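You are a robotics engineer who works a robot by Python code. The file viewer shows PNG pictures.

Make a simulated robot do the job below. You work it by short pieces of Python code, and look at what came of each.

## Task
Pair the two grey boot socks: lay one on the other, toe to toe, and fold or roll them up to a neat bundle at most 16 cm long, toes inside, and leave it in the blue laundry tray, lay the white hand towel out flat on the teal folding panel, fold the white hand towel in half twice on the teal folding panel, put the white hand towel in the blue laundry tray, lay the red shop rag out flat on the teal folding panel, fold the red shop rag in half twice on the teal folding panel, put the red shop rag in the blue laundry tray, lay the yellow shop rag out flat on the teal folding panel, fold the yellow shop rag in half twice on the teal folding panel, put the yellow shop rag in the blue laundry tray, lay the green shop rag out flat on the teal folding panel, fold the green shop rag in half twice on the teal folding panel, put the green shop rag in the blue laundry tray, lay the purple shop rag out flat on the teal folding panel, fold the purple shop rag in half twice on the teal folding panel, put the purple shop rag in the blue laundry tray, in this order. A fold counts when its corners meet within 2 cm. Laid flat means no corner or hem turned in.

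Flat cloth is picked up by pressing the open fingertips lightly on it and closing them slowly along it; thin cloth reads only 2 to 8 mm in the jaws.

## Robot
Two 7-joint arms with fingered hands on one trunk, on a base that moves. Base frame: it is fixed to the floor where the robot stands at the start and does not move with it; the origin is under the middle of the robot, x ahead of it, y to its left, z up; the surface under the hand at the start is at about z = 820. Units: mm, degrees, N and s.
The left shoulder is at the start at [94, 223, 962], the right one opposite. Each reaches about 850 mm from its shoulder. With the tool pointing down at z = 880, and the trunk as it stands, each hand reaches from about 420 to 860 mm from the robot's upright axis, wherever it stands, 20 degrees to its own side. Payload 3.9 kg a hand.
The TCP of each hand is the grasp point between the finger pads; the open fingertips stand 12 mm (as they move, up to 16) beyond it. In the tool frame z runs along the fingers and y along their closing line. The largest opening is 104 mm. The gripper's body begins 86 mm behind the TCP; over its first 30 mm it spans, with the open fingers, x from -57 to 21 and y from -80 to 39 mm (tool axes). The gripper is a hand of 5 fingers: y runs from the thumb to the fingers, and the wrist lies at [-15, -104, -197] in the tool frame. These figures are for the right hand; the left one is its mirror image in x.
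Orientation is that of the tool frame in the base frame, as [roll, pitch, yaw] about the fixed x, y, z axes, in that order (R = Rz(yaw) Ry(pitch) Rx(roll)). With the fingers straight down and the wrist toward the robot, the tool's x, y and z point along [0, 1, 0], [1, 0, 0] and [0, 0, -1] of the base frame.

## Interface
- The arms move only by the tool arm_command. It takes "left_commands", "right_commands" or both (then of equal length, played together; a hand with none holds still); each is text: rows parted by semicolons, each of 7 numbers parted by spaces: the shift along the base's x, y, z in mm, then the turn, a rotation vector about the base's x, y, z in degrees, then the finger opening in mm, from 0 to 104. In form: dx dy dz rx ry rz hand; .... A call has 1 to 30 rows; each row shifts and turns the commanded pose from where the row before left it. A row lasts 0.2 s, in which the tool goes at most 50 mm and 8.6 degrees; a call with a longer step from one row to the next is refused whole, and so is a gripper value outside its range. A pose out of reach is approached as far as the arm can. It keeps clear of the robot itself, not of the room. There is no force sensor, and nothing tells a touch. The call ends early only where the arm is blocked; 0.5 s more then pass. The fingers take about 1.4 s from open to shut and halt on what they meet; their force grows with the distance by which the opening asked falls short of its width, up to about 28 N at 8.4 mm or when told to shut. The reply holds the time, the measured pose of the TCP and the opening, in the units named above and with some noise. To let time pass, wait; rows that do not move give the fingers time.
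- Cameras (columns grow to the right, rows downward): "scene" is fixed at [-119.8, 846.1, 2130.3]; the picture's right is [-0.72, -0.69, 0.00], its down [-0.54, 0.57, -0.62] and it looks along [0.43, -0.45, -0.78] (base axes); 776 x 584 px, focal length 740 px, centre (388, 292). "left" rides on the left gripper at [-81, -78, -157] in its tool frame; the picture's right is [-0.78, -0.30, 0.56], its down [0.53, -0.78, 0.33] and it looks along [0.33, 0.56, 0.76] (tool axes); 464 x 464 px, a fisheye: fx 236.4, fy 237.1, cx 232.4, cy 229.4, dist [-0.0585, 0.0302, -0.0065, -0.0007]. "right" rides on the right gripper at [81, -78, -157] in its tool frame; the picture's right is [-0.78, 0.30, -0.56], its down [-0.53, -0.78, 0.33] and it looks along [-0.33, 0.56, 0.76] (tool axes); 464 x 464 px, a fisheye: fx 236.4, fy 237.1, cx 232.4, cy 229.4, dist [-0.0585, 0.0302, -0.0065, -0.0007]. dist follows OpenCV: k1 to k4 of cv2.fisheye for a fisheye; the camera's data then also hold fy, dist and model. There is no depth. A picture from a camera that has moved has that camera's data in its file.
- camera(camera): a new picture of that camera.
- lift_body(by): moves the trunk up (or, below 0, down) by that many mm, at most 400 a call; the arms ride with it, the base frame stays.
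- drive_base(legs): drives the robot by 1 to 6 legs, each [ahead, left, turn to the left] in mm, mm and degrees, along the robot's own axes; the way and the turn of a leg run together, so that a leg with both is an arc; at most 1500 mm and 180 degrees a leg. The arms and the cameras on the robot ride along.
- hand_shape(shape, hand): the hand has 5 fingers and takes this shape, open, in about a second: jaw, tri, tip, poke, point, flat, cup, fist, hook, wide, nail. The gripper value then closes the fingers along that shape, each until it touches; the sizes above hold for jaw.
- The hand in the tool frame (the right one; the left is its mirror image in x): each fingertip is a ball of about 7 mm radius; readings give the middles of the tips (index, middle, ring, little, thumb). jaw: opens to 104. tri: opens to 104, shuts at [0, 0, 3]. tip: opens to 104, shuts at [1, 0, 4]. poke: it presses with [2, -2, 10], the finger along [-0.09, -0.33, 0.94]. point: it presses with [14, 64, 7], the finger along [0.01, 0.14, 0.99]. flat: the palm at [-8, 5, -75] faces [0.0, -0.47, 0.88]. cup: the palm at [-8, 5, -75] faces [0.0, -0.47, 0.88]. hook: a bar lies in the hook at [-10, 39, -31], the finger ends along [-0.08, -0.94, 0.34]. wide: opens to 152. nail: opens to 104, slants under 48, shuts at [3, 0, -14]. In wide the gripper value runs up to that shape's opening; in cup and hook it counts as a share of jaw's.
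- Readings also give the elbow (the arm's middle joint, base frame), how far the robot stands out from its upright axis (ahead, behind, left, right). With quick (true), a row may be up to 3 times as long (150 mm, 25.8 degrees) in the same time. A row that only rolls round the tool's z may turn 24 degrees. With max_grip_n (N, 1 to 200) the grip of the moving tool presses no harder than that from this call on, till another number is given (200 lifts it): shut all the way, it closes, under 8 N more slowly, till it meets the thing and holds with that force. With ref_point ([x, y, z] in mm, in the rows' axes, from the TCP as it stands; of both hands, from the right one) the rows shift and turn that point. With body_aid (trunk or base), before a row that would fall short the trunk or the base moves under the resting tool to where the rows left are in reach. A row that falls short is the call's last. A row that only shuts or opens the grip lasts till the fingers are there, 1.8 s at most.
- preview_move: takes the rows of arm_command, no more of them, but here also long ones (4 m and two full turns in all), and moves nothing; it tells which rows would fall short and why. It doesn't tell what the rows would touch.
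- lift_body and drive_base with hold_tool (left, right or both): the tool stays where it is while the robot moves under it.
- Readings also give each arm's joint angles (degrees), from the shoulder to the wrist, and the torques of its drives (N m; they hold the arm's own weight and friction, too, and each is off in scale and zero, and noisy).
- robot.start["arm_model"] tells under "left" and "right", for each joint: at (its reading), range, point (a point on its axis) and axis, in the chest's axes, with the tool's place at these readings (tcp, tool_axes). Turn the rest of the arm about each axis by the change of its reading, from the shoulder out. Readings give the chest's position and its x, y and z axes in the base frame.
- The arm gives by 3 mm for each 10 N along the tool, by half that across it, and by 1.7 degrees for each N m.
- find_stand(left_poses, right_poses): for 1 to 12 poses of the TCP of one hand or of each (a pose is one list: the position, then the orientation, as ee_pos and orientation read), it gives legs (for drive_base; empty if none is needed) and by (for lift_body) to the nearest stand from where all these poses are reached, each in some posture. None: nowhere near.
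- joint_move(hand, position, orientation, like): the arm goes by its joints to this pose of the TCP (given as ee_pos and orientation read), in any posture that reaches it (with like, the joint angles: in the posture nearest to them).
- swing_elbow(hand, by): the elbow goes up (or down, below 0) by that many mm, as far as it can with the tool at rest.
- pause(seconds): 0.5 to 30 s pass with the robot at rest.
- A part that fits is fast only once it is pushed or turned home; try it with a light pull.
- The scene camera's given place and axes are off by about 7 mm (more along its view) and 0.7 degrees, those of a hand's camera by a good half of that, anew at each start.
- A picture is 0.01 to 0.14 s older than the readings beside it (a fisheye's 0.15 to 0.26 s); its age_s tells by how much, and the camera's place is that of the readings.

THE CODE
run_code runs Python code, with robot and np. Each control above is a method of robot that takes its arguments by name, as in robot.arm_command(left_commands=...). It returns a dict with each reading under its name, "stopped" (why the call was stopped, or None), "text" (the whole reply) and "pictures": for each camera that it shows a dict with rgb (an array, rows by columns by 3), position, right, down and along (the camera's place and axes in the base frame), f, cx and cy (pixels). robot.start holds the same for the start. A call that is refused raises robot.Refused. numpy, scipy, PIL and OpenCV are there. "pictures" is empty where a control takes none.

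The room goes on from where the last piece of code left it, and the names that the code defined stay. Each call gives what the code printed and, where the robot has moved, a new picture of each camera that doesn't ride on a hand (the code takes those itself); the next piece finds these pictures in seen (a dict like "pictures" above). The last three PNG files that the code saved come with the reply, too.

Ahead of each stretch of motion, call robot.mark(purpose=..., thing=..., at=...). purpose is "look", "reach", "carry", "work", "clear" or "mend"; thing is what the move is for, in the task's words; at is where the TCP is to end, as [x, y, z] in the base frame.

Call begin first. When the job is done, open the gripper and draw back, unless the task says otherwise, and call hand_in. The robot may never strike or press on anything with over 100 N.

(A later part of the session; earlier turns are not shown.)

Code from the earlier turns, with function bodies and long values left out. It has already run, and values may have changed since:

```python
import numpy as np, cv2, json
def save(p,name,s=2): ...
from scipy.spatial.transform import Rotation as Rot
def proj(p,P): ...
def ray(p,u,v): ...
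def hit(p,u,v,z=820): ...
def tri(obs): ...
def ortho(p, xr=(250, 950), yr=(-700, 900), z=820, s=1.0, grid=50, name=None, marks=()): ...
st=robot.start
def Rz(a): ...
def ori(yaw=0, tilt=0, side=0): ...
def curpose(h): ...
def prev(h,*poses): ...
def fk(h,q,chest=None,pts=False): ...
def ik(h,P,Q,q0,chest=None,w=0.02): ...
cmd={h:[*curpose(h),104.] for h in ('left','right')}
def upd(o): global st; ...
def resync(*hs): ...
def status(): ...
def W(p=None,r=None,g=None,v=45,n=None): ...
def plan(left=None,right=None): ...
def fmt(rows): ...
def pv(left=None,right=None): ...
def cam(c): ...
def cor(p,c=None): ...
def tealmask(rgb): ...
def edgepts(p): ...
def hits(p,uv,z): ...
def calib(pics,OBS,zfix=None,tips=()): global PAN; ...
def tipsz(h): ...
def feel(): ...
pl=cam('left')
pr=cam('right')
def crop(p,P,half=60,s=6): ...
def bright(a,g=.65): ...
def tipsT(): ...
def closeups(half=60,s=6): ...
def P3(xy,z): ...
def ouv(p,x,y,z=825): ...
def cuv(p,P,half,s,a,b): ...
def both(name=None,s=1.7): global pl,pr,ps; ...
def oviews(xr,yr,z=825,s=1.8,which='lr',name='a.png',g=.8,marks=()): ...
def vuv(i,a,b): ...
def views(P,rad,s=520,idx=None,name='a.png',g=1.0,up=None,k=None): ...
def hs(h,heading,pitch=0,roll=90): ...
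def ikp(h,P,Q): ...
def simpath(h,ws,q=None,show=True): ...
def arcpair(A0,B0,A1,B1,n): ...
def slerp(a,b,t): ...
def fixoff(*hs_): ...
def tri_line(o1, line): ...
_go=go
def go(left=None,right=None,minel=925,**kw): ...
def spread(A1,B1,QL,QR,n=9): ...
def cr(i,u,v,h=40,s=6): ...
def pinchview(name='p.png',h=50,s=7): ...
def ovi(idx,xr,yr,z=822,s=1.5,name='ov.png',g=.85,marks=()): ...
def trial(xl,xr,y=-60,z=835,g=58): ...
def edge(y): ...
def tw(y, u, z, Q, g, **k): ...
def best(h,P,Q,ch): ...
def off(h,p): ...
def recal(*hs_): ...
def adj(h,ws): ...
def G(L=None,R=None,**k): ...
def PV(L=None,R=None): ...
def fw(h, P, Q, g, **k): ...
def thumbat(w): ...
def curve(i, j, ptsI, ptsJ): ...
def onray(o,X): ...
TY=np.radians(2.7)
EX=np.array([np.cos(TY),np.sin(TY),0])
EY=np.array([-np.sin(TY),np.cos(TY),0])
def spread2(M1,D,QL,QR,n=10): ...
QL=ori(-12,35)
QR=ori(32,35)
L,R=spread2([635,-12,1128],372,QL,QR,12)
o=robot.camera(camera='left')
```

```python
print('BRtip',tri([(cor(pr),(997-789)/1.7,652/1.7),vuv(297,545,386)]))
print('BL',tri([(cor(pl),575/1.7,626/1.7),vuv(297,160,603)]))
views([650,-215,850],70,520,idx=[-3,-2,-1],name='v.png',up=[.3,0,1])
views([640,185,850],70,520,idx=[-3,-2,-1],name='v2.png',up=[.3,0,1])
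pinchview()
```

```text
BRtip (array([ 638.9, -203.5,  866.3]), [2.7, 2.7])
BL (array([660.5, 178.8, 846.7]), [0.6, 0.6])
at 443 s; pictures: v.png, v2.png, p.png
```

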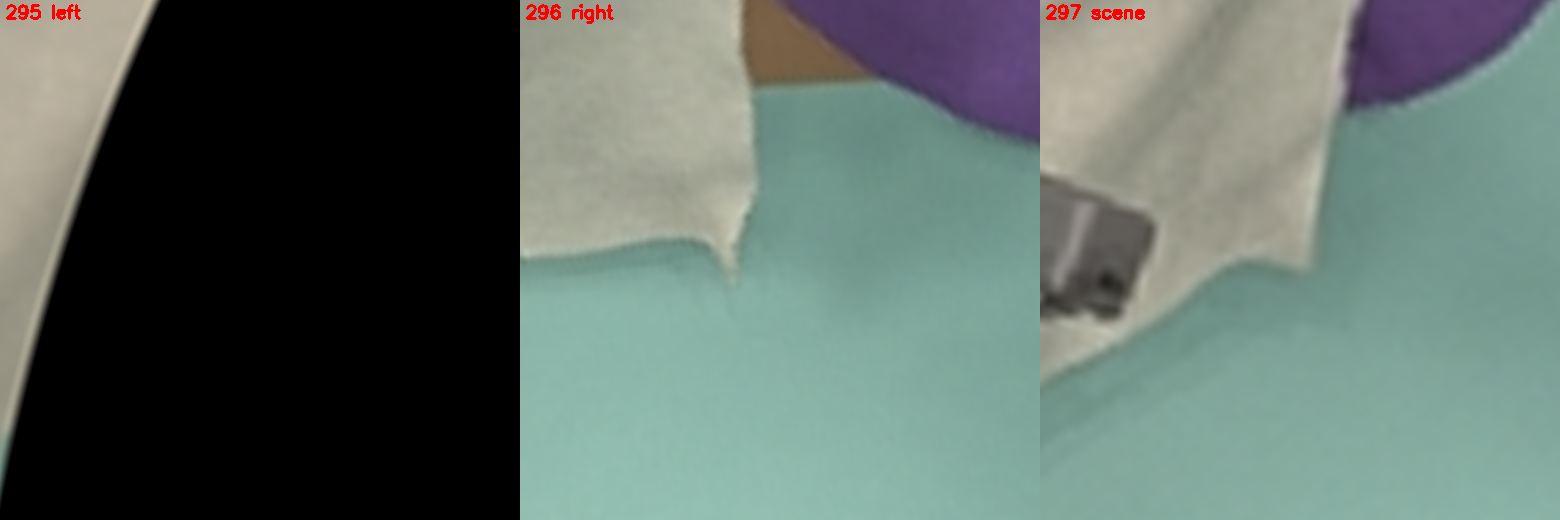

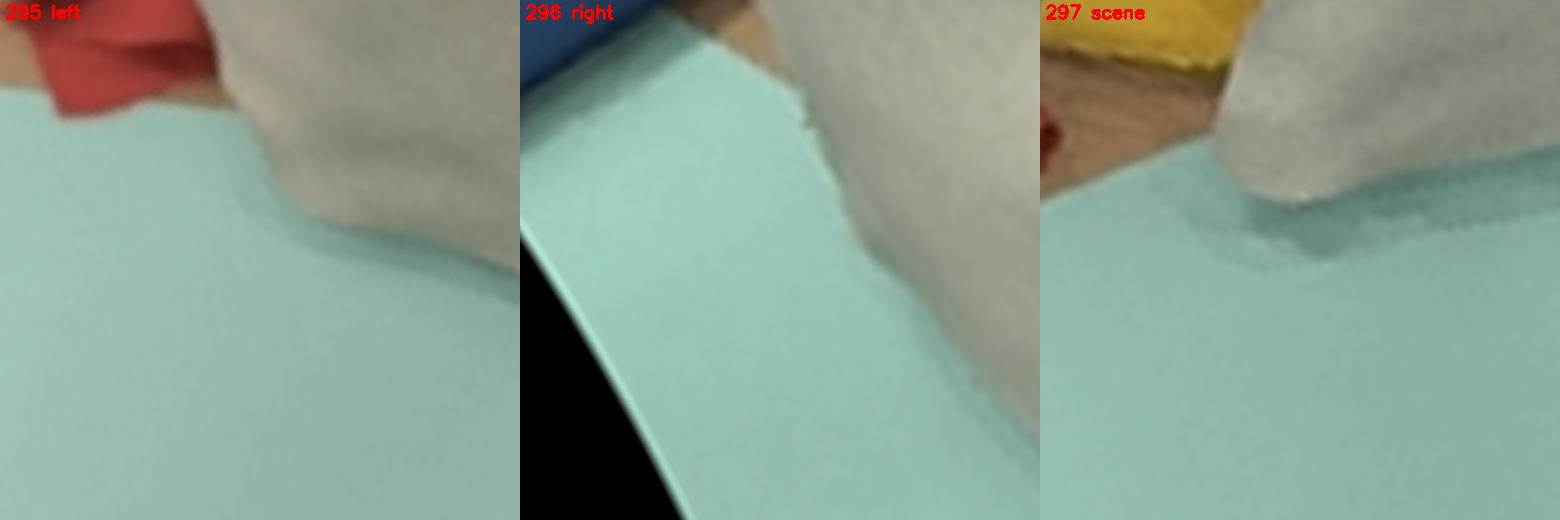

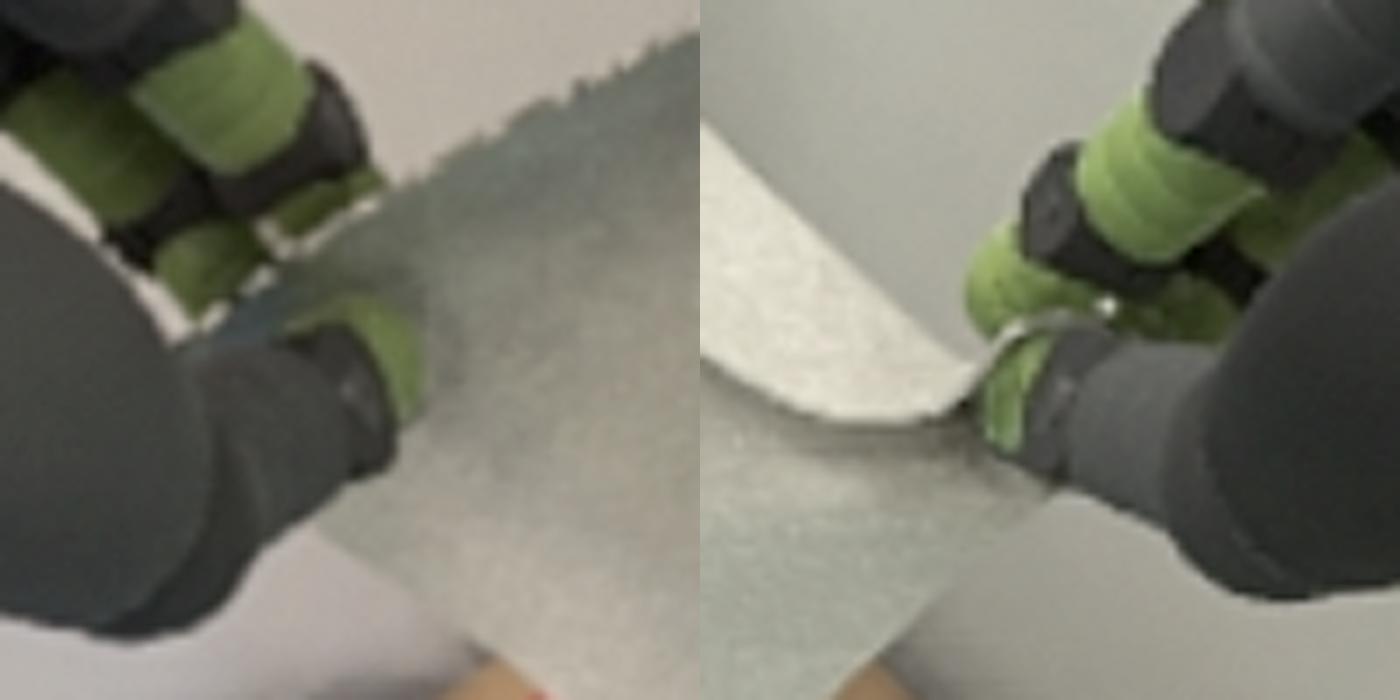

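```python
robot.mark(purpose='mend',thing='white hand towel',at=[335,178,875])
def pair(pts,D,yc,QLs,QRs,g=None,v=35):
    L=[];R=[]
    for k,(x,z) in enumerate(pts):
        m=np.array([0,yc,z])+EX*(x-330)+[330,0,0];Dk=D[k] if hasattr(D,'__len__') else D
        L.append(W(m+EY*Dk/2,QLs[k] if isinstance(QLs,list) else QLs,g,v=v));R.append(W(m-EY*Dk/2,QRs[k] if isinstance(QRs,list) else QRs,g,v=v))
    return L,R
pts=[(642,1104),(565,1092),(475,1030),(395,945),(345,878)]
tl=[35,36,42,48,50]
L,R=pair(pts,[380,381,381,381,381],-24,[ori(-10,t) for t in tl],[ori(y,t) for y,t in zip((24,24,27,30,32),tl)],v=30)
L[0]['v']=R[0]['v']=12;L.insert(1,W(n=2));R.insert(1,W(n=2))
print(PV(L,R))
G(L,R,minel=900)
both('b.png');oviews((250,700),(-300,260),z=824,s=1.6,which='lr',name='ov.png')
```

```text
left maxerr 0 min elbow z 958 min wrist z 924 q [21, 56, -59, 130, -47, -54, 92] elbow [-19.0, 485.0, 958.0] wrist [124.0, 220.0, 924.0]
right maxerr 0 min elbow z 952 min wrist z 923 q [-2, 55, -18, 117, -1, 0, 49] elbow [-87.0, -489.0, 952.0] wrist [177.0, -342.0, 923.0]
every row is in reach
t=452.8 rows 19
left [336.  168.  878.4] err [-0.   1.   1.5] ang 0.2 gap 5.0 elbow [-20.0, 485.0, 956.0] q [21, 56, -58, 130, -46, -54, 92]
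right [ 351.9 -213.9  877.4] err [-2.1 -0.3  1.1] ang 0.1 gap 0.1 elbow [-88.0, -493.0, 954.0] q [-2, 56, -18, 117, -13, 0, 62]
at 454 s; pictures: scene, b.png, ov.png
```

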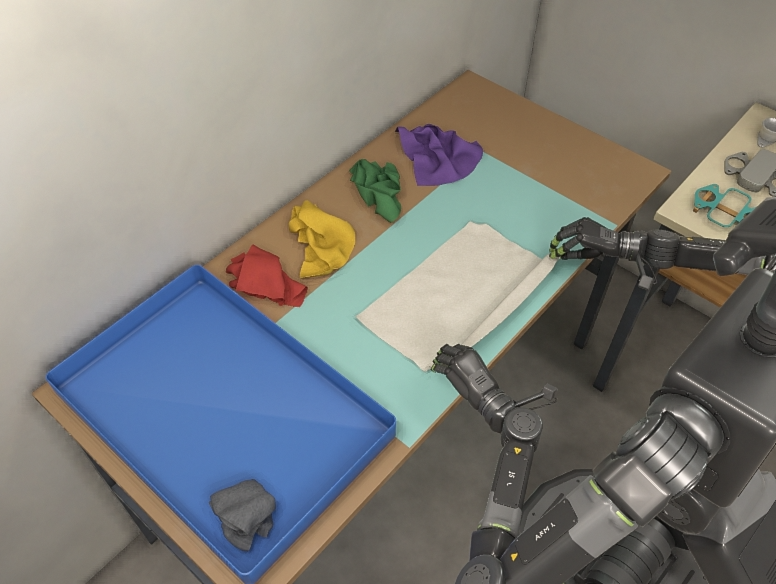

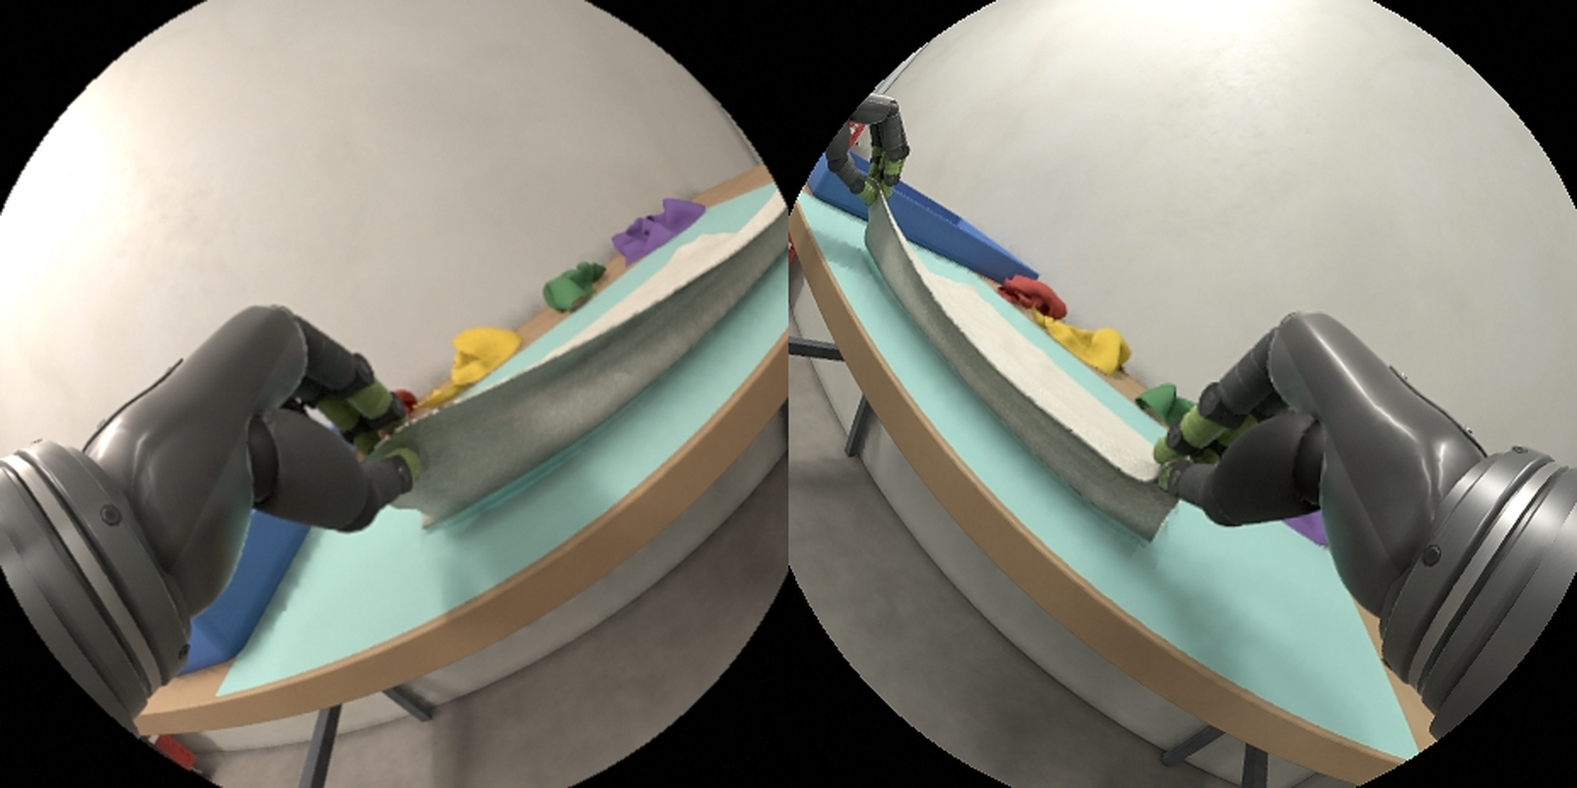

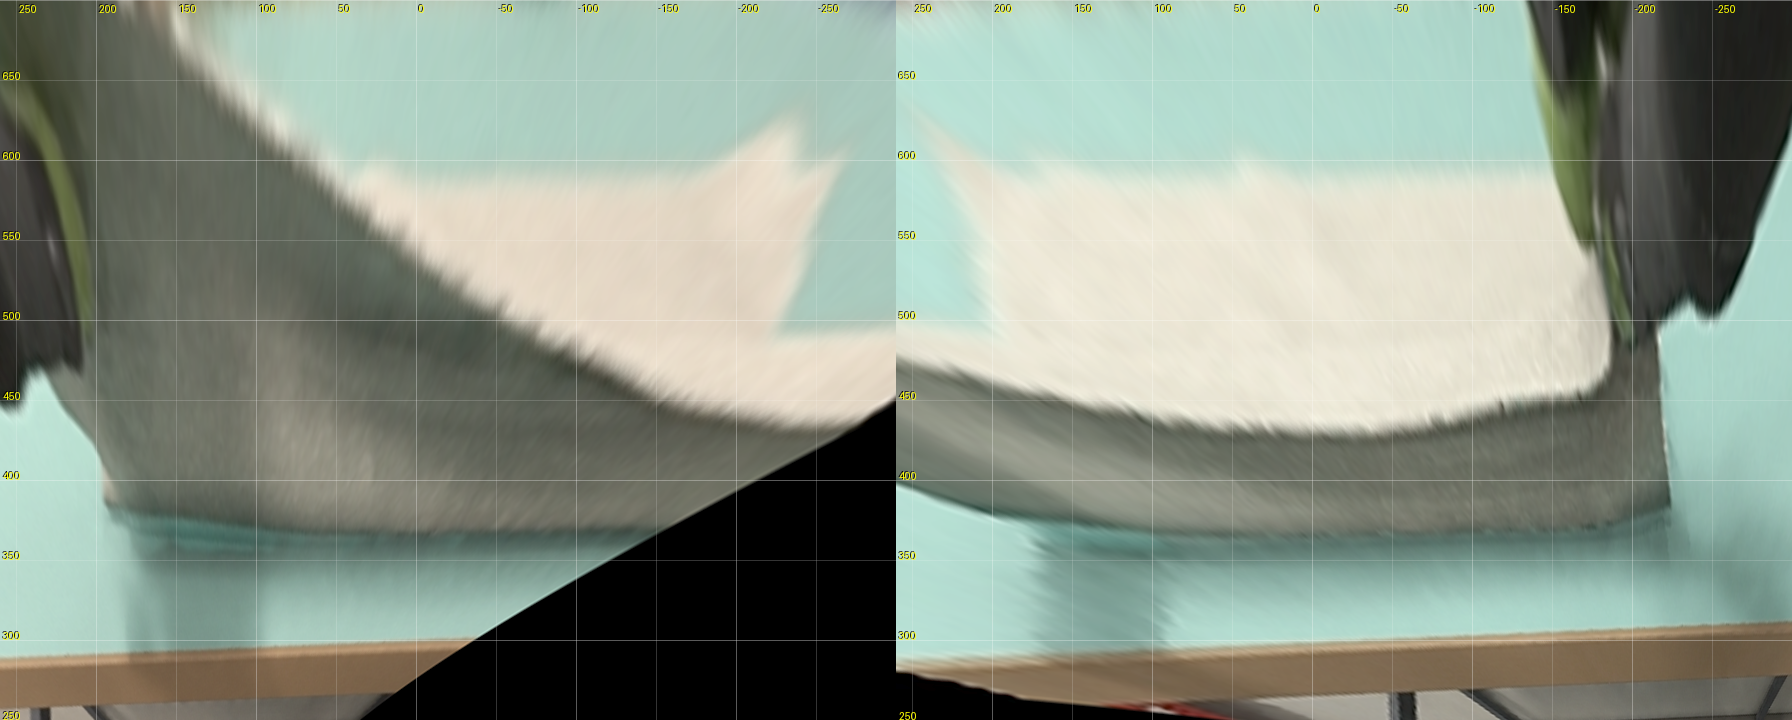

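```python
robot.mark(purpose='mend',thing='white hand towel',at=[307,167,838])
QL=ori(-10,50);QR=ori(32,50)
L,R=pair([(326,853),(316,838)],381,-24,QL,QR,v=16)
def tws(P,Q,g,**k): return W(np.array(P,float)-Q.apply([0,-(g/2+7),3.3]),Q,g,**k)
TL_=thumbat(dict(L[-1],g=0));TR_=thumbat(dict(R[-1],g=0));print(TL_,TR_)
G(L+[W(n=1)],R+[W(n=1)],minel=880,quiet=True)
robot.mark(purpose='clear',thing='white hand towel',at=[295,170,850])
L=[tws(TL_+[-2,0,.5],QL,16,n=2),tws([edge(TL_[1])-16,TL_[1]+5,829],QL,40,n=3),tws([edge(TL_[1])-30,TL_[1]+6,822],QL,60,n=2)]
R=[tws(TR_+[-2,0,.5],QR,16,n=2),tws([edge(TR_[1])-16,TR_[1]-10,829],QR,40,n=3),tws([edge(TR_[1])-30,TR_[1]-12,822],QR,60,n=2)]
print(PV(L,R))
G(L,R,minel=880);robot.pause(seconds=1.0)
both('b.png');oviews((250,650),(-300,260),z=823,s=1.6,which='ls',name='ov.png')
```

```text
[305.1 166.  830.5] [ 323.3 -216.   830.5]
left maxerr 0 min elbow z 944 min wrist z 887 q [10, 57, -59, 132, -59, -56, 97] elbow [-61.0, 489.0, 954.0] wrist [68.0, 221.0, 898.0]
right maxerr 0 min elbow z 930 min wrist z 886 q [-18, 51, -8, 121, -16, 5, 57] elbow [-152.0, -475.0, 941.0] wrist [118.0, -345.0, 897.0]
every row is in reach
t=460.3 rows 7
left [283.  168.3 853.4] err [ 2.9 -0.   2.5] ang 0.1 gap 58.8 elbow [-52.0, 492.0, 957.0] q [12, 58, -61, 133, -59, -57, 98]
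right [ 293.4 -217.   852.5] err [-1.8 -0.3  2.2] ang 0.2 gap 59.0 elbow [-150.0, -476.0, 944.0] q [-19, 51, -7, 122, -15, 4, 57]
at 461 s; pictures: scene, b.png, ov.png
```

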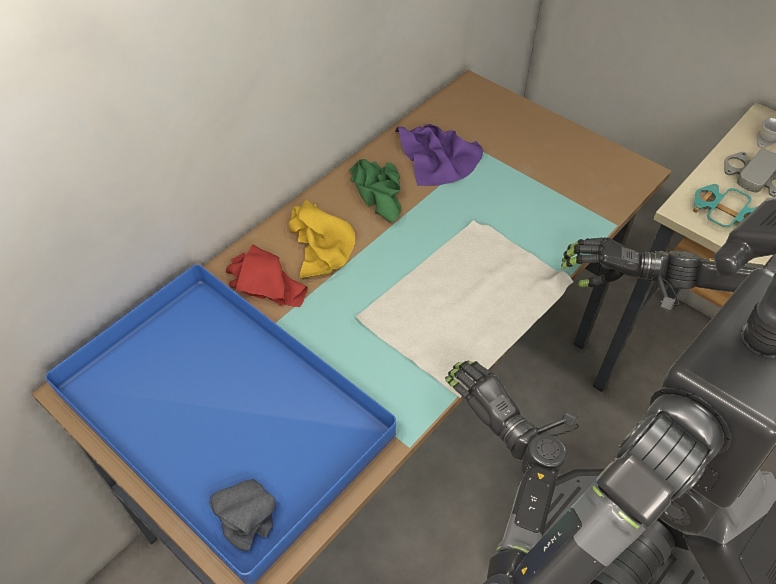

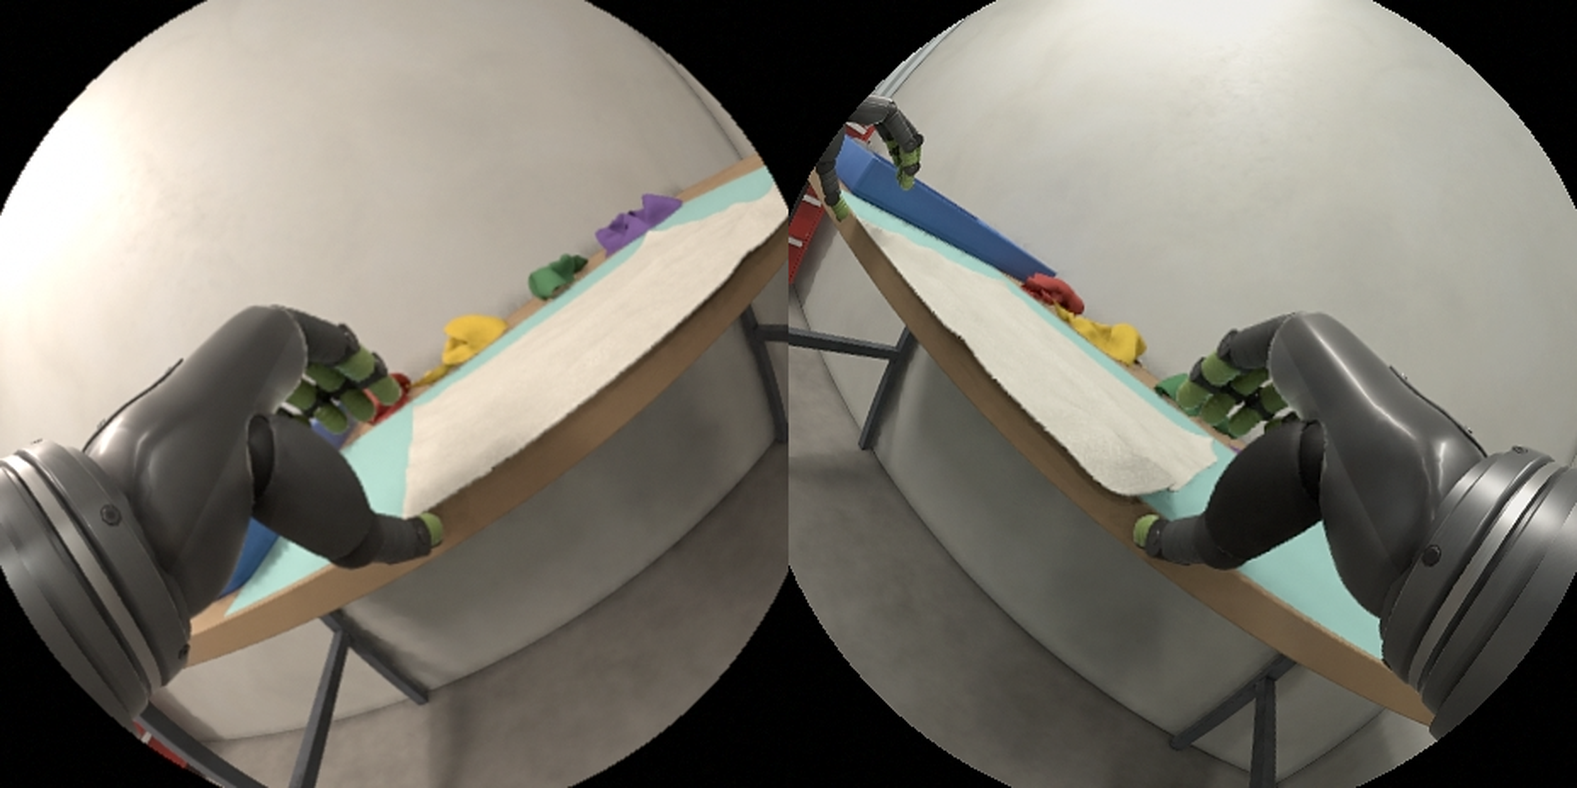

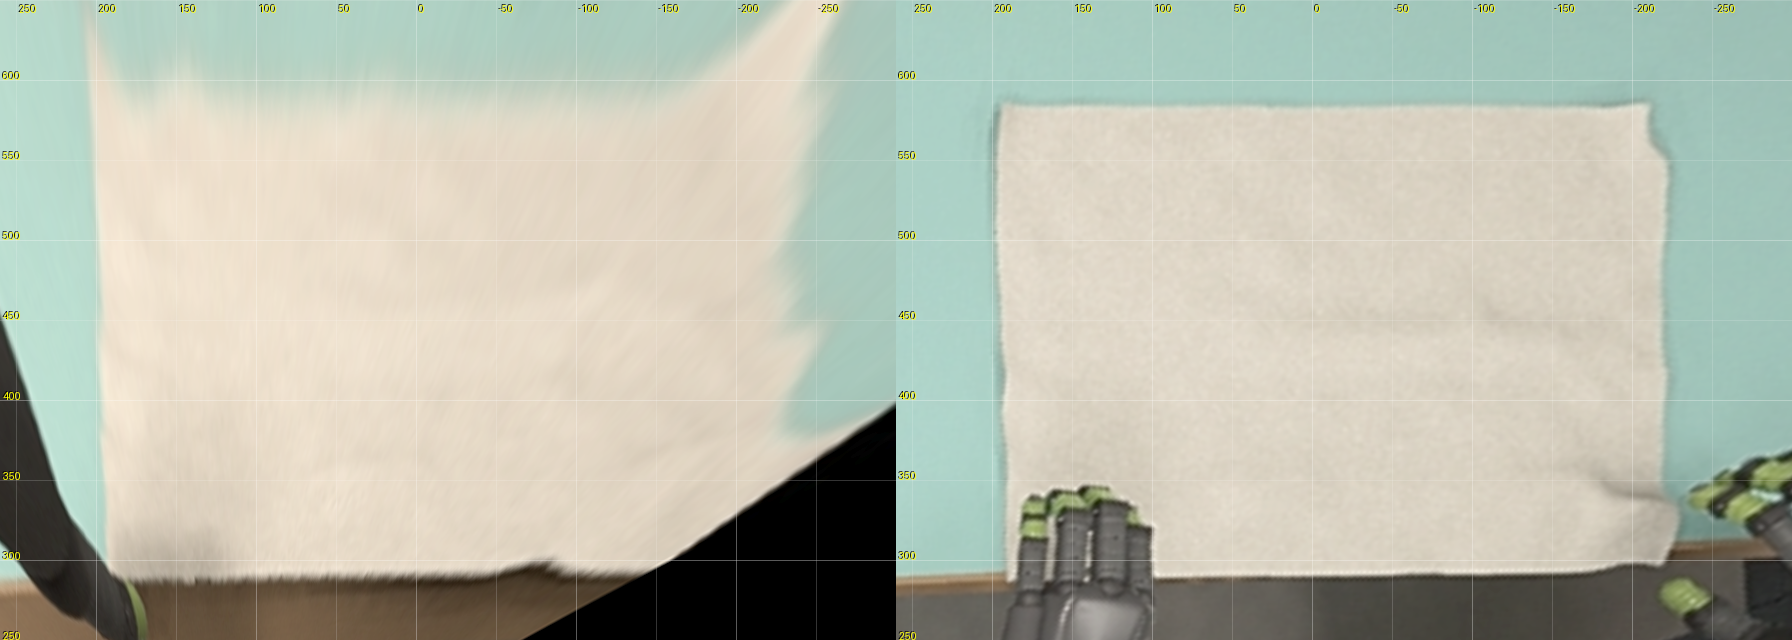

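```python
recal()
robot.mark(purpose='reach',thing='white hand towel',at=[284,170,832])
QL=ori(-12,50);QR=ori(14,50)
def scoop1(h,P,Q,zc=829.3,press=2.2,g0=60,over=4):
    # fingers down on P=(x,y), then drawn to the table edge
    xe=edge(P[1])+over
    return [fw(h,[P[0]-4,P[1],850],Q,g0+2),fw(h,[P[0],P[1],zc-press],Q,g0,v=12),W(n=1),fw(h,[xe,P[1],zc-press],Q,44,v=10)]
def scoop2(h,y,Q,zc=829.3,g=1.5,over=4):
    xe=edge(y)+over
    return [fw(h,[xe,y,zc-.5],Q,12,n=3),fw(h,[xe-2,y,zc+6.5],Q,g,n=2),W(n=2)]
L=scoop1('left',(310,168),QL);R=scoop1('right',(319,-196),QR)
print(PV(L,R))
G(L,R,minel=880);print(tipsz('left').round(1),tipsz('right').round(1))
both();views([290,172,822],60,500,idx=[-3,-2,-1],name='v.png');views([305,-200,822],60,500,idx=[-3,-2,-1],name='v2.png')
```

```text
left maxerr 0 min elbow z 945 min wrist z 845 q [9, 57, -63, 124, -69, -54, 107] elbow [-66.0, 487.0, 949.0] wrist [61.0, 230.0, 851.0]
right maxerr 0 min elbow z 863 min wrist z 846 q [-23, 24, -7, 122, -29, -6, 47] elbow [-209.0, -355.0, 865.0] wrist [81.0, -266.0, 852.0]
every row is in reach
Traceback (most recent call last):
  File "code156", line 13, in <module>
    G(L,R,minel=880);print(tipsz('left').round(1),tipsz('right').round(1))
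    ~^^^^^^^^^^^^^^^
  File "code140", line 9, in G
    def G(L=None,R=None,**k): return go(adj('left',L),adj('right',R),**k)
                                     ~~^^^^^^^^^^^^^^^^^^^^^^^^^^^^^^^^^^
  File "code66", line 15, in go
    if mz<minel: raise RuntimeError('%s elbow would sink to %.0f'%(h,mz))
                 ^^^^^^^^^^^^^^^^^^^^^^^^^^^^^^^^^^^^^^^^^^^^^^^^^^^^^^^^
RuntimeError: right elbow would sink to 863
at 461 s; pictures: scene
```

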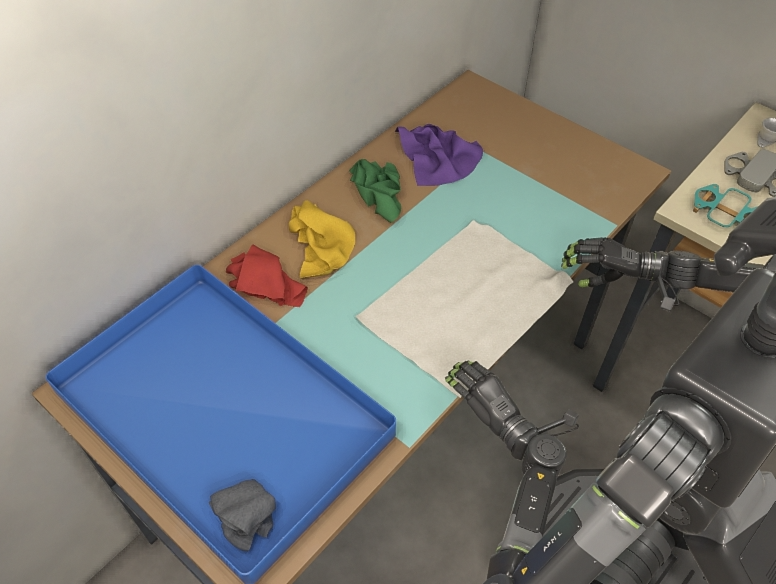

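```python
def elbowok(h,ws):
    out,cur=plan(**{h:ws});q=np.array(st[h+'_joint angles'],float);p,r,_=cmd[h];p=p.copy()
    for row in out[h]:
        p=p+row[:3];r=Rot.from_rotvec(row[3:6],degrees=True)*r
        if np.abs(row[:6]).max()<1e-6: continue
        q,e=ik(h,p,r,q,w=.03);pts=fk(h,q,pts=True)[2]
        for t in (0,.5,1):
            E=pts[3]*(1-t)+pts[5]*t;dx=max(edge(E[1])-E[0],0);dz=max(E[2]-(820 if E[1]<320 else 876),0)
            if np.hypot(dx,dz)<(100 if t==0 else 72): raise RuntimeError('%s arm near the table: %s'%(h,E.round()))
def go(left=None,right=None,minel=None,**kw):
    for h,ws in (('left',left),('right',right)):
        if ws: elbowok(h,ws)
    return _go(left,right,**kw)
G(L,R);print(tipsz('left').round(1),tipsz('right').round(1))
both();views([290,172,822],60,500,idx=[-3,-2,-1],name='v.png');views([305,-200,822],60,500,idx=[-3,-2,-1],name='v2.png')
```

```text
t=463.4 rows 8
left [270.6 172.8 806.1] err [-1.1  2.8  1.5] ang 0.4 gap 46.3 elbow [-65.0, 486.0, 953.0] q [8, 57, -63, 125, -70, -55, 108]
right [ 289.8 -197.9  806.9] err [1.  0.9 2. ] ang 0.2 gap 44.5 elbow [-208.0, -355.0, 866.0] q [-23, 24, -7, 122, -27, -6, 46]
[[291.  162.8 827.6]
 [296.1 178.7 828.6]
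 [294.1 195.4 827.9]
 [289.9 213.3 836.2]
 [256.  176.6 782.8]] [[ 310.1 -186.9  828. ]
 [ 315.2 -203.5  827.6]
 [ 314.1 -220.   829.1]
 [ 310.5 -236.9  838.7]
 [ 275.7 -201.3  784.4]]
at 464 s; pictures: scene, v.png, v2.png
```

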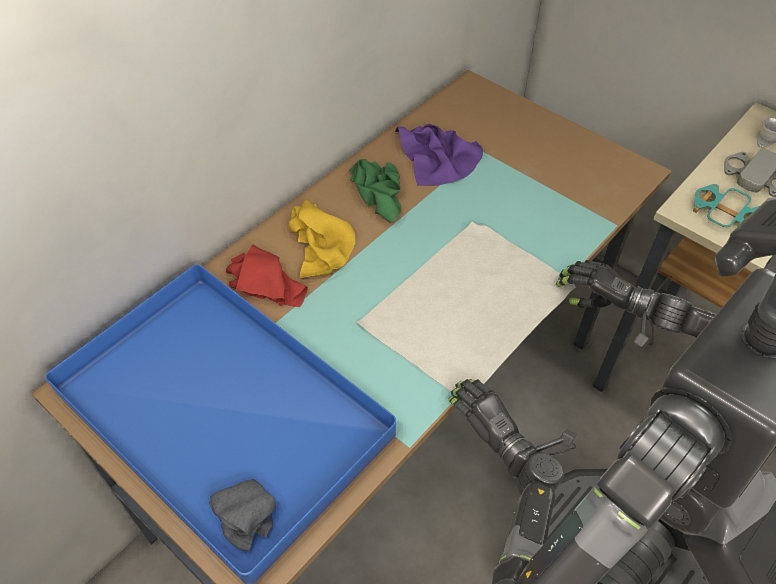

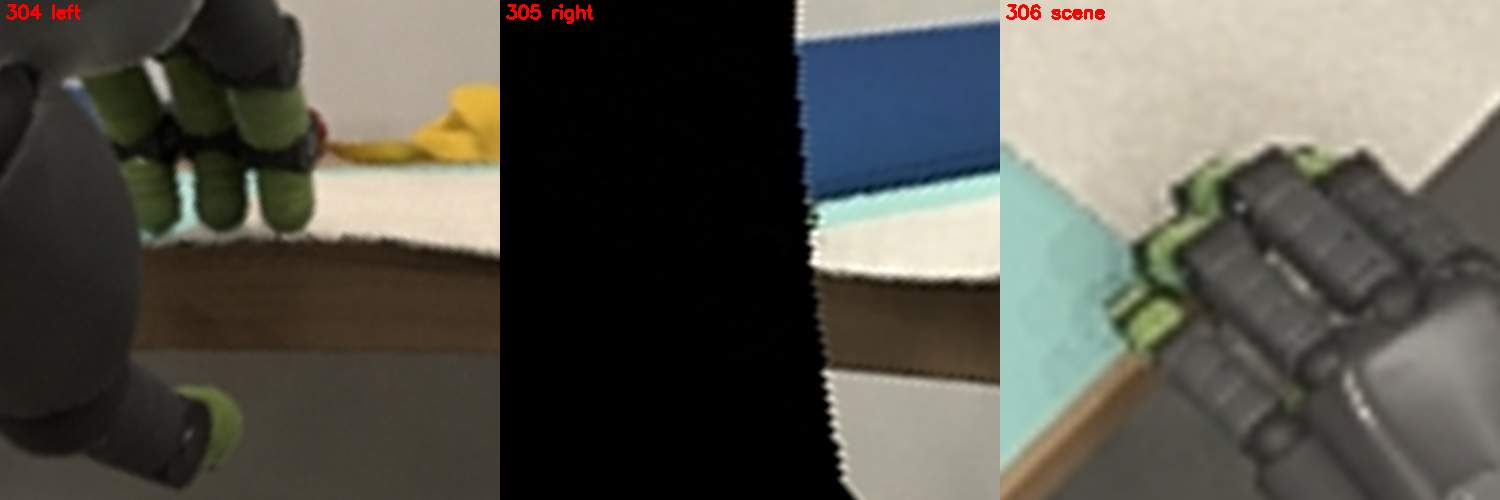

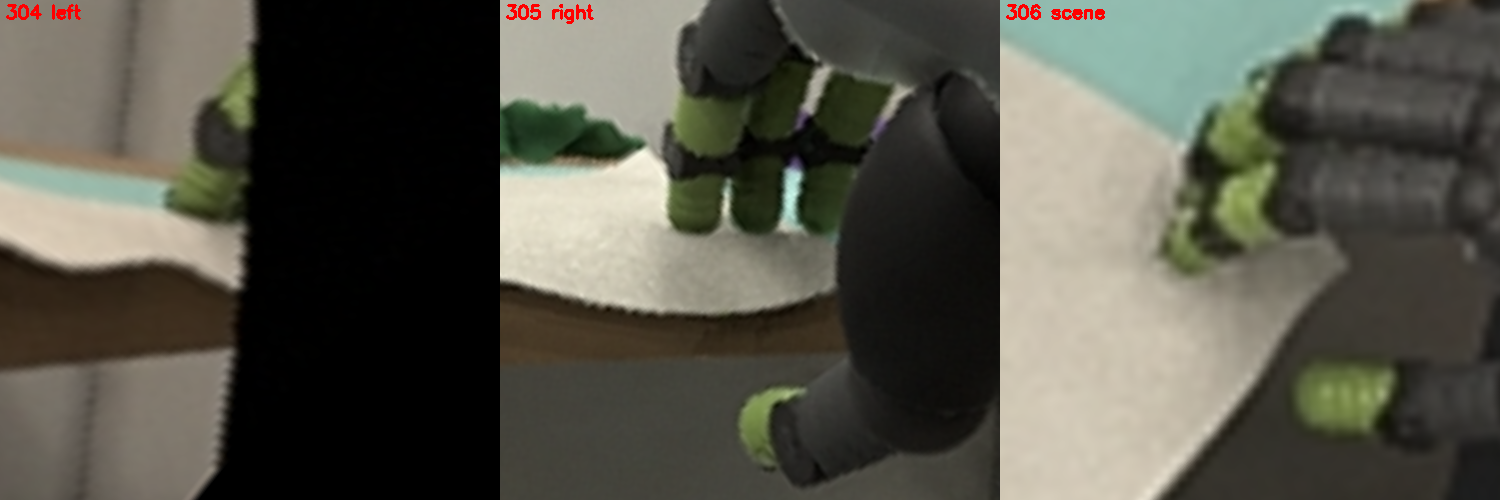

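```python
curve(305,306,[(600,305),(660,313),(720,315),(780,310),(830,295)],[(1150,495),(1220,420),(1270,360),(1305,305),(1347,267)])
print(cor(pr)['position'],cor(pl)['position'])
```

```text
(600, 305) [1235.  402.] (array([ 286.3, -164.6,  812.6]), [0.1, 0.1])
(660, 313) [1258.  375.] (array([ 287. , -177.1,  810.4]), [0.2, 0.2])
(720, 315) [1283.  339.] (array([ 287.9, -190.6,  809.7]), [0.0, 0.0])
(780, 310) [1310.  300.] (array([ 288.6, -204.3,  810.6]), [0.1, 0.1])
(830, 295) [1345.  269.] (array([ 285.7, -214.9,  814.5]), [0.1, 0.1])
[ 105.28865241 -162.02713618  848.63668494] [ 91.30032928 131.59667731 849.59217373]
at 464 s; pictures: none, as the robot has not moved
```

```python
L=scoop2('left',168,QL);R=scoop2('right',-196,QR)
G(L,R,max_grip_n=12);tipsT()
robot.mark(purpose='work',thing='white hand towel',at=[540,165,842])
L=[W(cmd['left'][0]+[14,0,24],v=20)];R=[W(cmd['right'][0]+[14,0,24],v=20)]
G(L,R);tipsT()
both('b.png');pinchview()
```

```text
t=465.8 rows 7
left [280.3 166.9 830.3] err [-2.7 -0.3  0.7] ang 0.3 gap 0.0 elbow [-53.0, 492.0, 959.0] q [10, 58, -62, 128, -64, -54, 103]
right [ 301.1 -195.5  831.8] err [ 1.  -0.1  1.8] ang 0.2 gap 2.3 elbow [-188.0, -375.0, 869.0] q [-20, 28, -10, 126, -27, -13, 48]
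[[-6.9, 4.8, 5.0], [11.1, 3.6, 5.4], [27.8, 0.3, 0.2], [41.5, 2.0, -12.5], [0.5, -9.2, 3.6]] [[6.3, 1.8, 3.0], [-11.2, 1.2, 2.5], [-28.0, -0.2, -0.1], [-43.5, 2.5, -11.9], [0.2, -11.9, 2.3]]
t=467.2 rows 2
left [295.  169.9 851.5] err [-2.   2.7  0.3] ang 0.3 gap 0.0 elbow [-48.0, 494.0, 960.0] q [13, 58, -60, 130, -58, -53, 99]
right [ 315.  -193.7  854.2] err [0.9 1.7 2.2] ang 0.2 gap 0.0 elbow [-162.0, -393.0, 876.0] q [-16, 32, -11, 128, -24, -18, 49]
[[-7.2, 2.9, 4.1], [10.7, 1.6, 2.7], [28.4, 0.9, 0.2], [41.5, 2.0, -12.5], [0.6, -8.5, 3.1]] [[6.1, 3.0, 3.5], [-10.2, 1.6, 2.8], [-28.0, -0.2, -0.1], [-43.5, 2.5, -11.9], [0.2, -9.9, 3.6]]
at 467 s; pictures: scene, b.png, p.png
```

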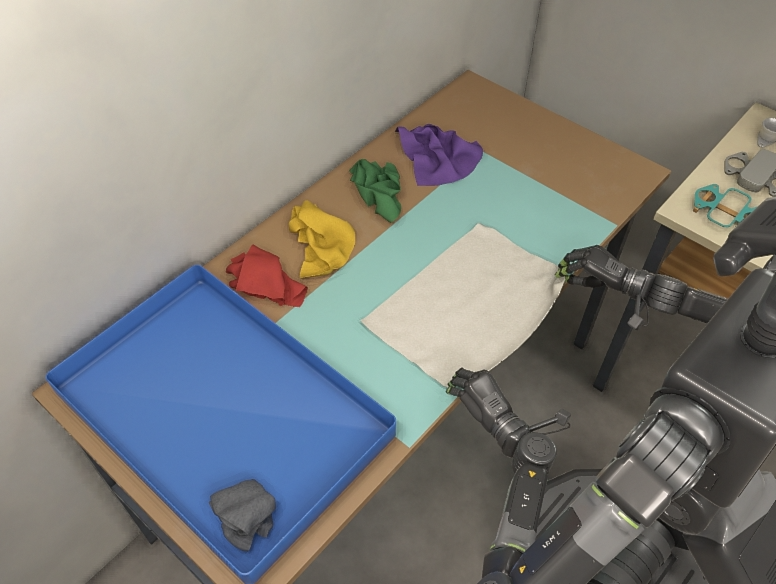

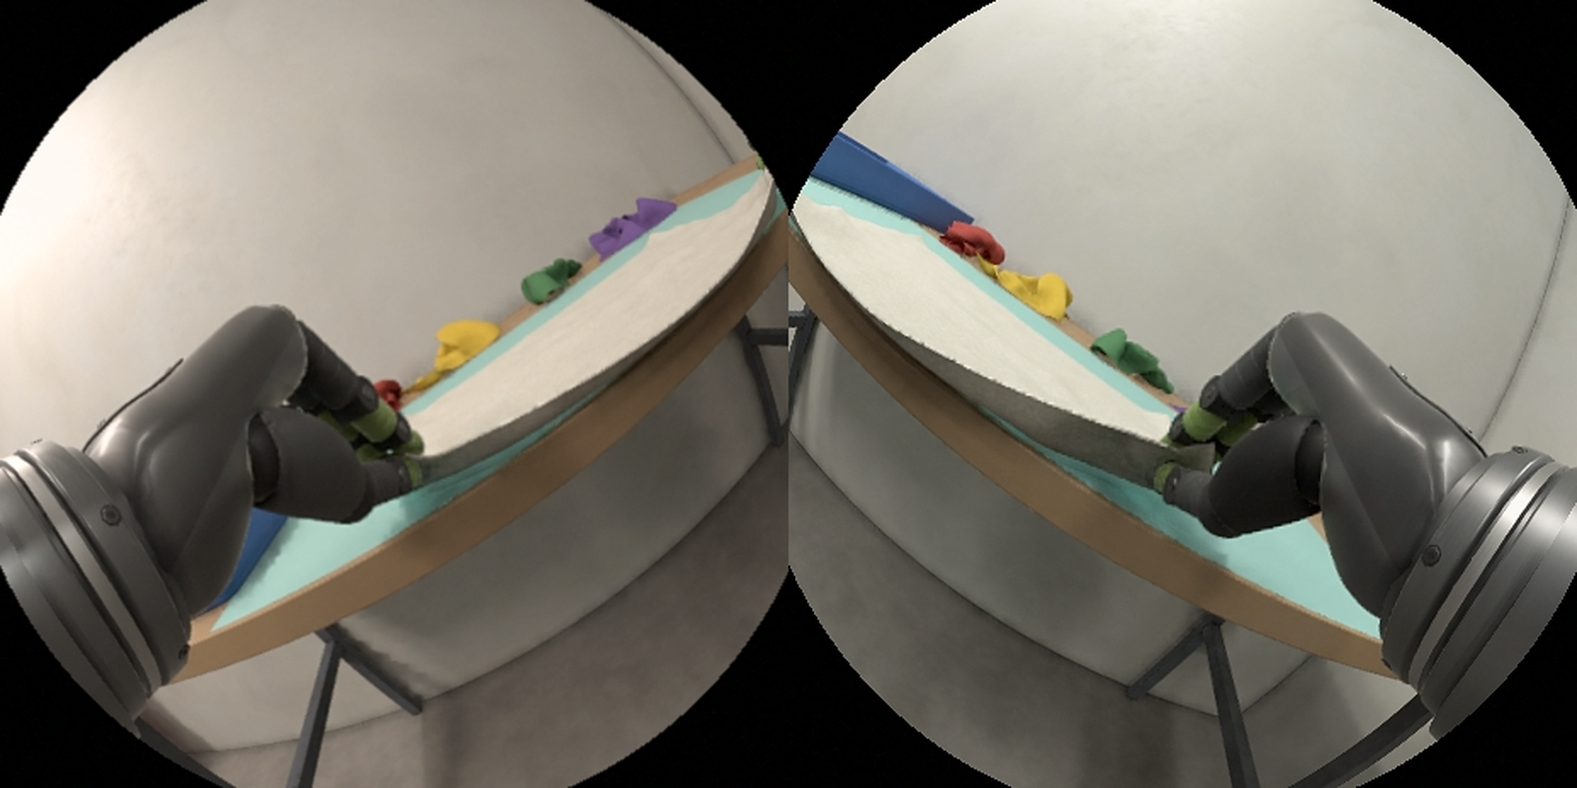

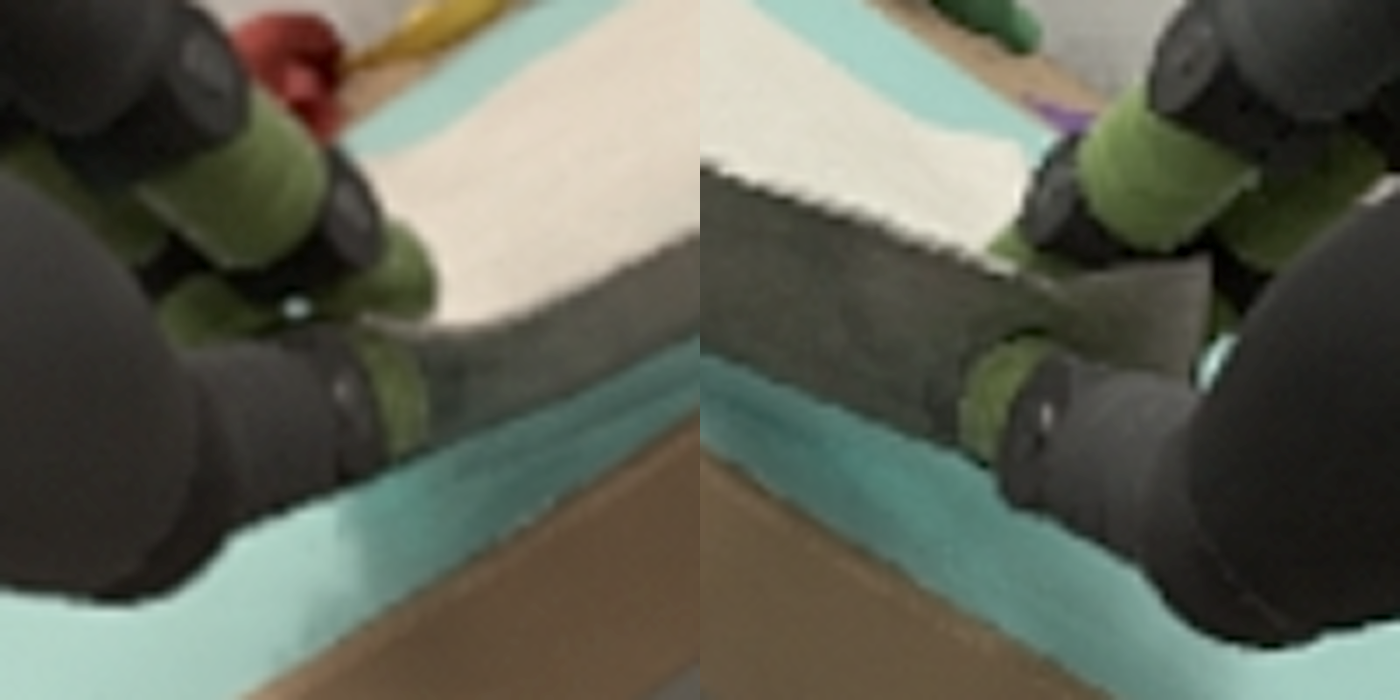

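```python
oviews((250,650),(-300,260),z=823,s=2.4,which='s',name='ov.png')
```

```text
at 467 s; pictures: ov.png
```

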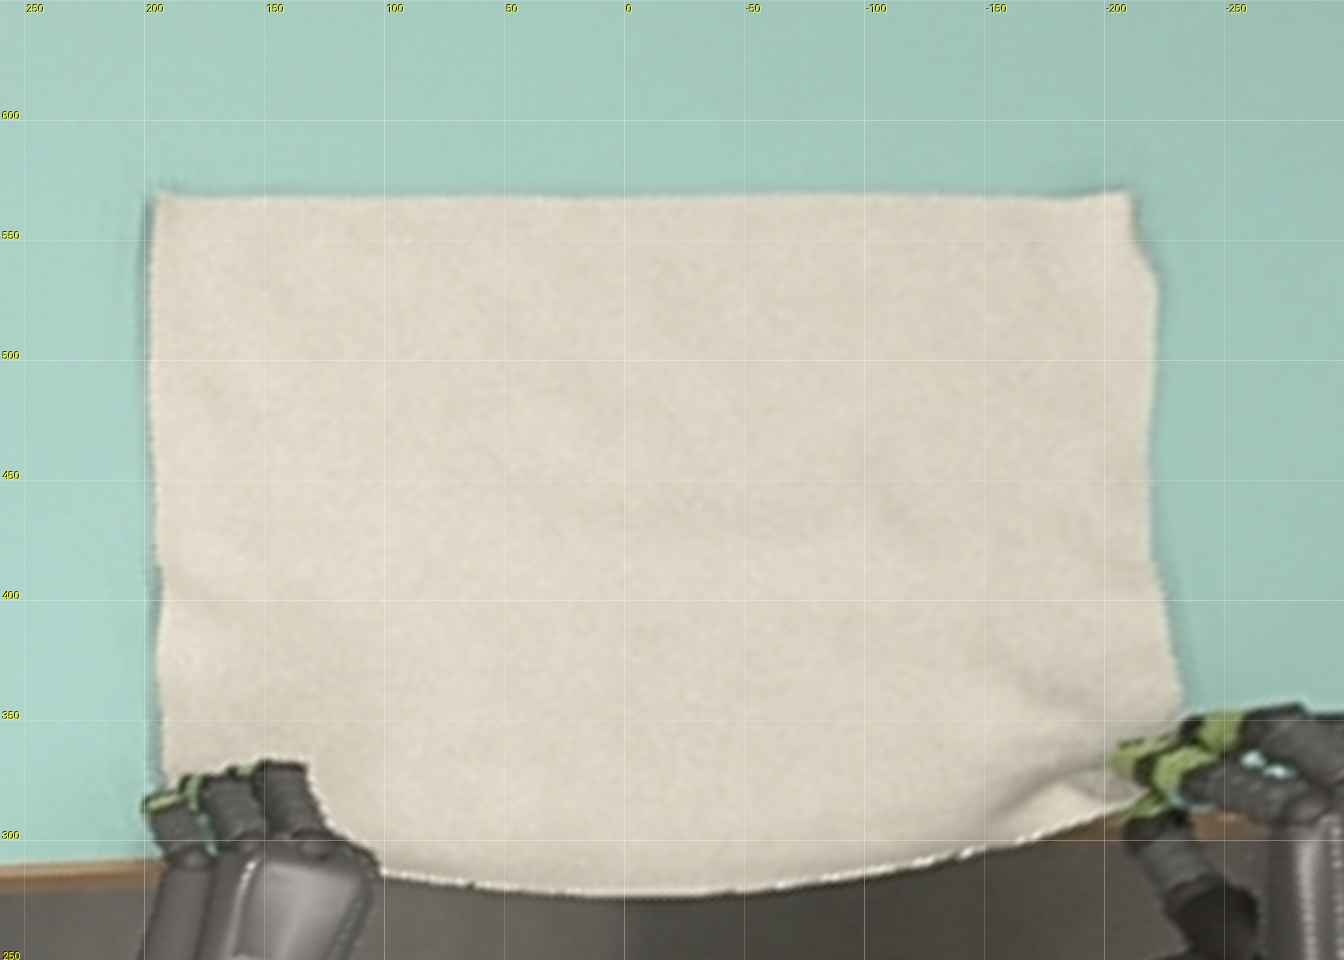

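```python
def foldpath(h,xn,xf,d,y0,y1,Q0,Q1,fr=(.28,.5,.7,.87),zb=823):
    x0=xn+d;x1=xf-d;H=(x1-x0)/2;out=[]
    for f in fr:
        x=x0+(x1-x0)*f;hh=H*(1-abs(2*f-1))+(8 if f<.45 else -4 if f<.55 else 4)
        out.append(W([x,y0+(y1-y0)*min(1,f*3),zb+hh+3],slerp(Q0,Q1,min(1,f*1.25)),v=30))
    return out
QL1=ori(-6,-12,-8);QR1=ori(6,-12,8)
L=foldpath('left',271,568,12,168,171,QL,QL1);R=foldpath('right',271,569,27,-195,-200,QR,QR1)
print([w['p'].round().tolist() for w in L+R]);print(PV(L,R))
G(L,R)
both('b.png');views([555,180,845],60,500,idx=[-3,-2,-1],name='v.png');views([550,-205,845],60,500,idx=[-3,-2,-1],name='v2.png')
```

```text
Traceback (most recent call last):
  File "code161", line 9, in <module>
    print([w['p'].round().tolist() for w in L+R]);print(PV(L,R))
           ^^^^^^^^^^^^
AttributeError: 'list' object has no attribute 'round'. Did you mean: 'count'?
at 467 s; pictures: none, as the robot has not moved
```

```python
print([np.round(w['p']).tolist() for w in L+R]);print(PV(L,R))
G(L,R)
both('b.png');views([555,180,845],60,500,idx=[-3,-2,-1],name='v.png');views([550,-205,845],60,500,idx=[-3,-2,-1],name='v2.png')
```

```text
[[359.0, 171.0, 910.0], [420.0, 171.0, 958.0], [474.0, 171.0, 912.0], [521.0, 171.0, 865.0], [366.0, -199.0, 902.0], [420.0, -200.0, 944.0], [469.0, -200.0, 903.0], [510.0, -200.0, 862.0]]
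left maxerr 0 min elbow z 974 min wrist z 944 q [72, 26, -61, 63, 60, -72, 27] elbow [193.0, 353.0, 1043.0] wrist [463.0, 220.0, 1076.0]
right maxerr 0 min elbow z 891 min wrist z 941 q [61, 23, -37, 66, 45, -82, 18] elbow [175.0, -340.0, 993.0] wrist [453.0, -249.0, 1072.0]
every row is in reach
t=471.0 rows 12
left [522.2 172.6 865.4] err [1.7 1.6 0.2] ang 0.1 gap 0.0 elbow [193.0, 358.0, 1043.0] q [72, 27, -60, 64, 60, -72, 28]
right [ 511.8 -199.   865.1] err [1.5 1.  3.6] ang 0.3 gap 0.0 elbow [179.0, -348.0, 1001.0] q [63, 25, -41, 67, 48, -81, 21]
at 471 s; pictures: scene, b.png, v.png, v2.png
```

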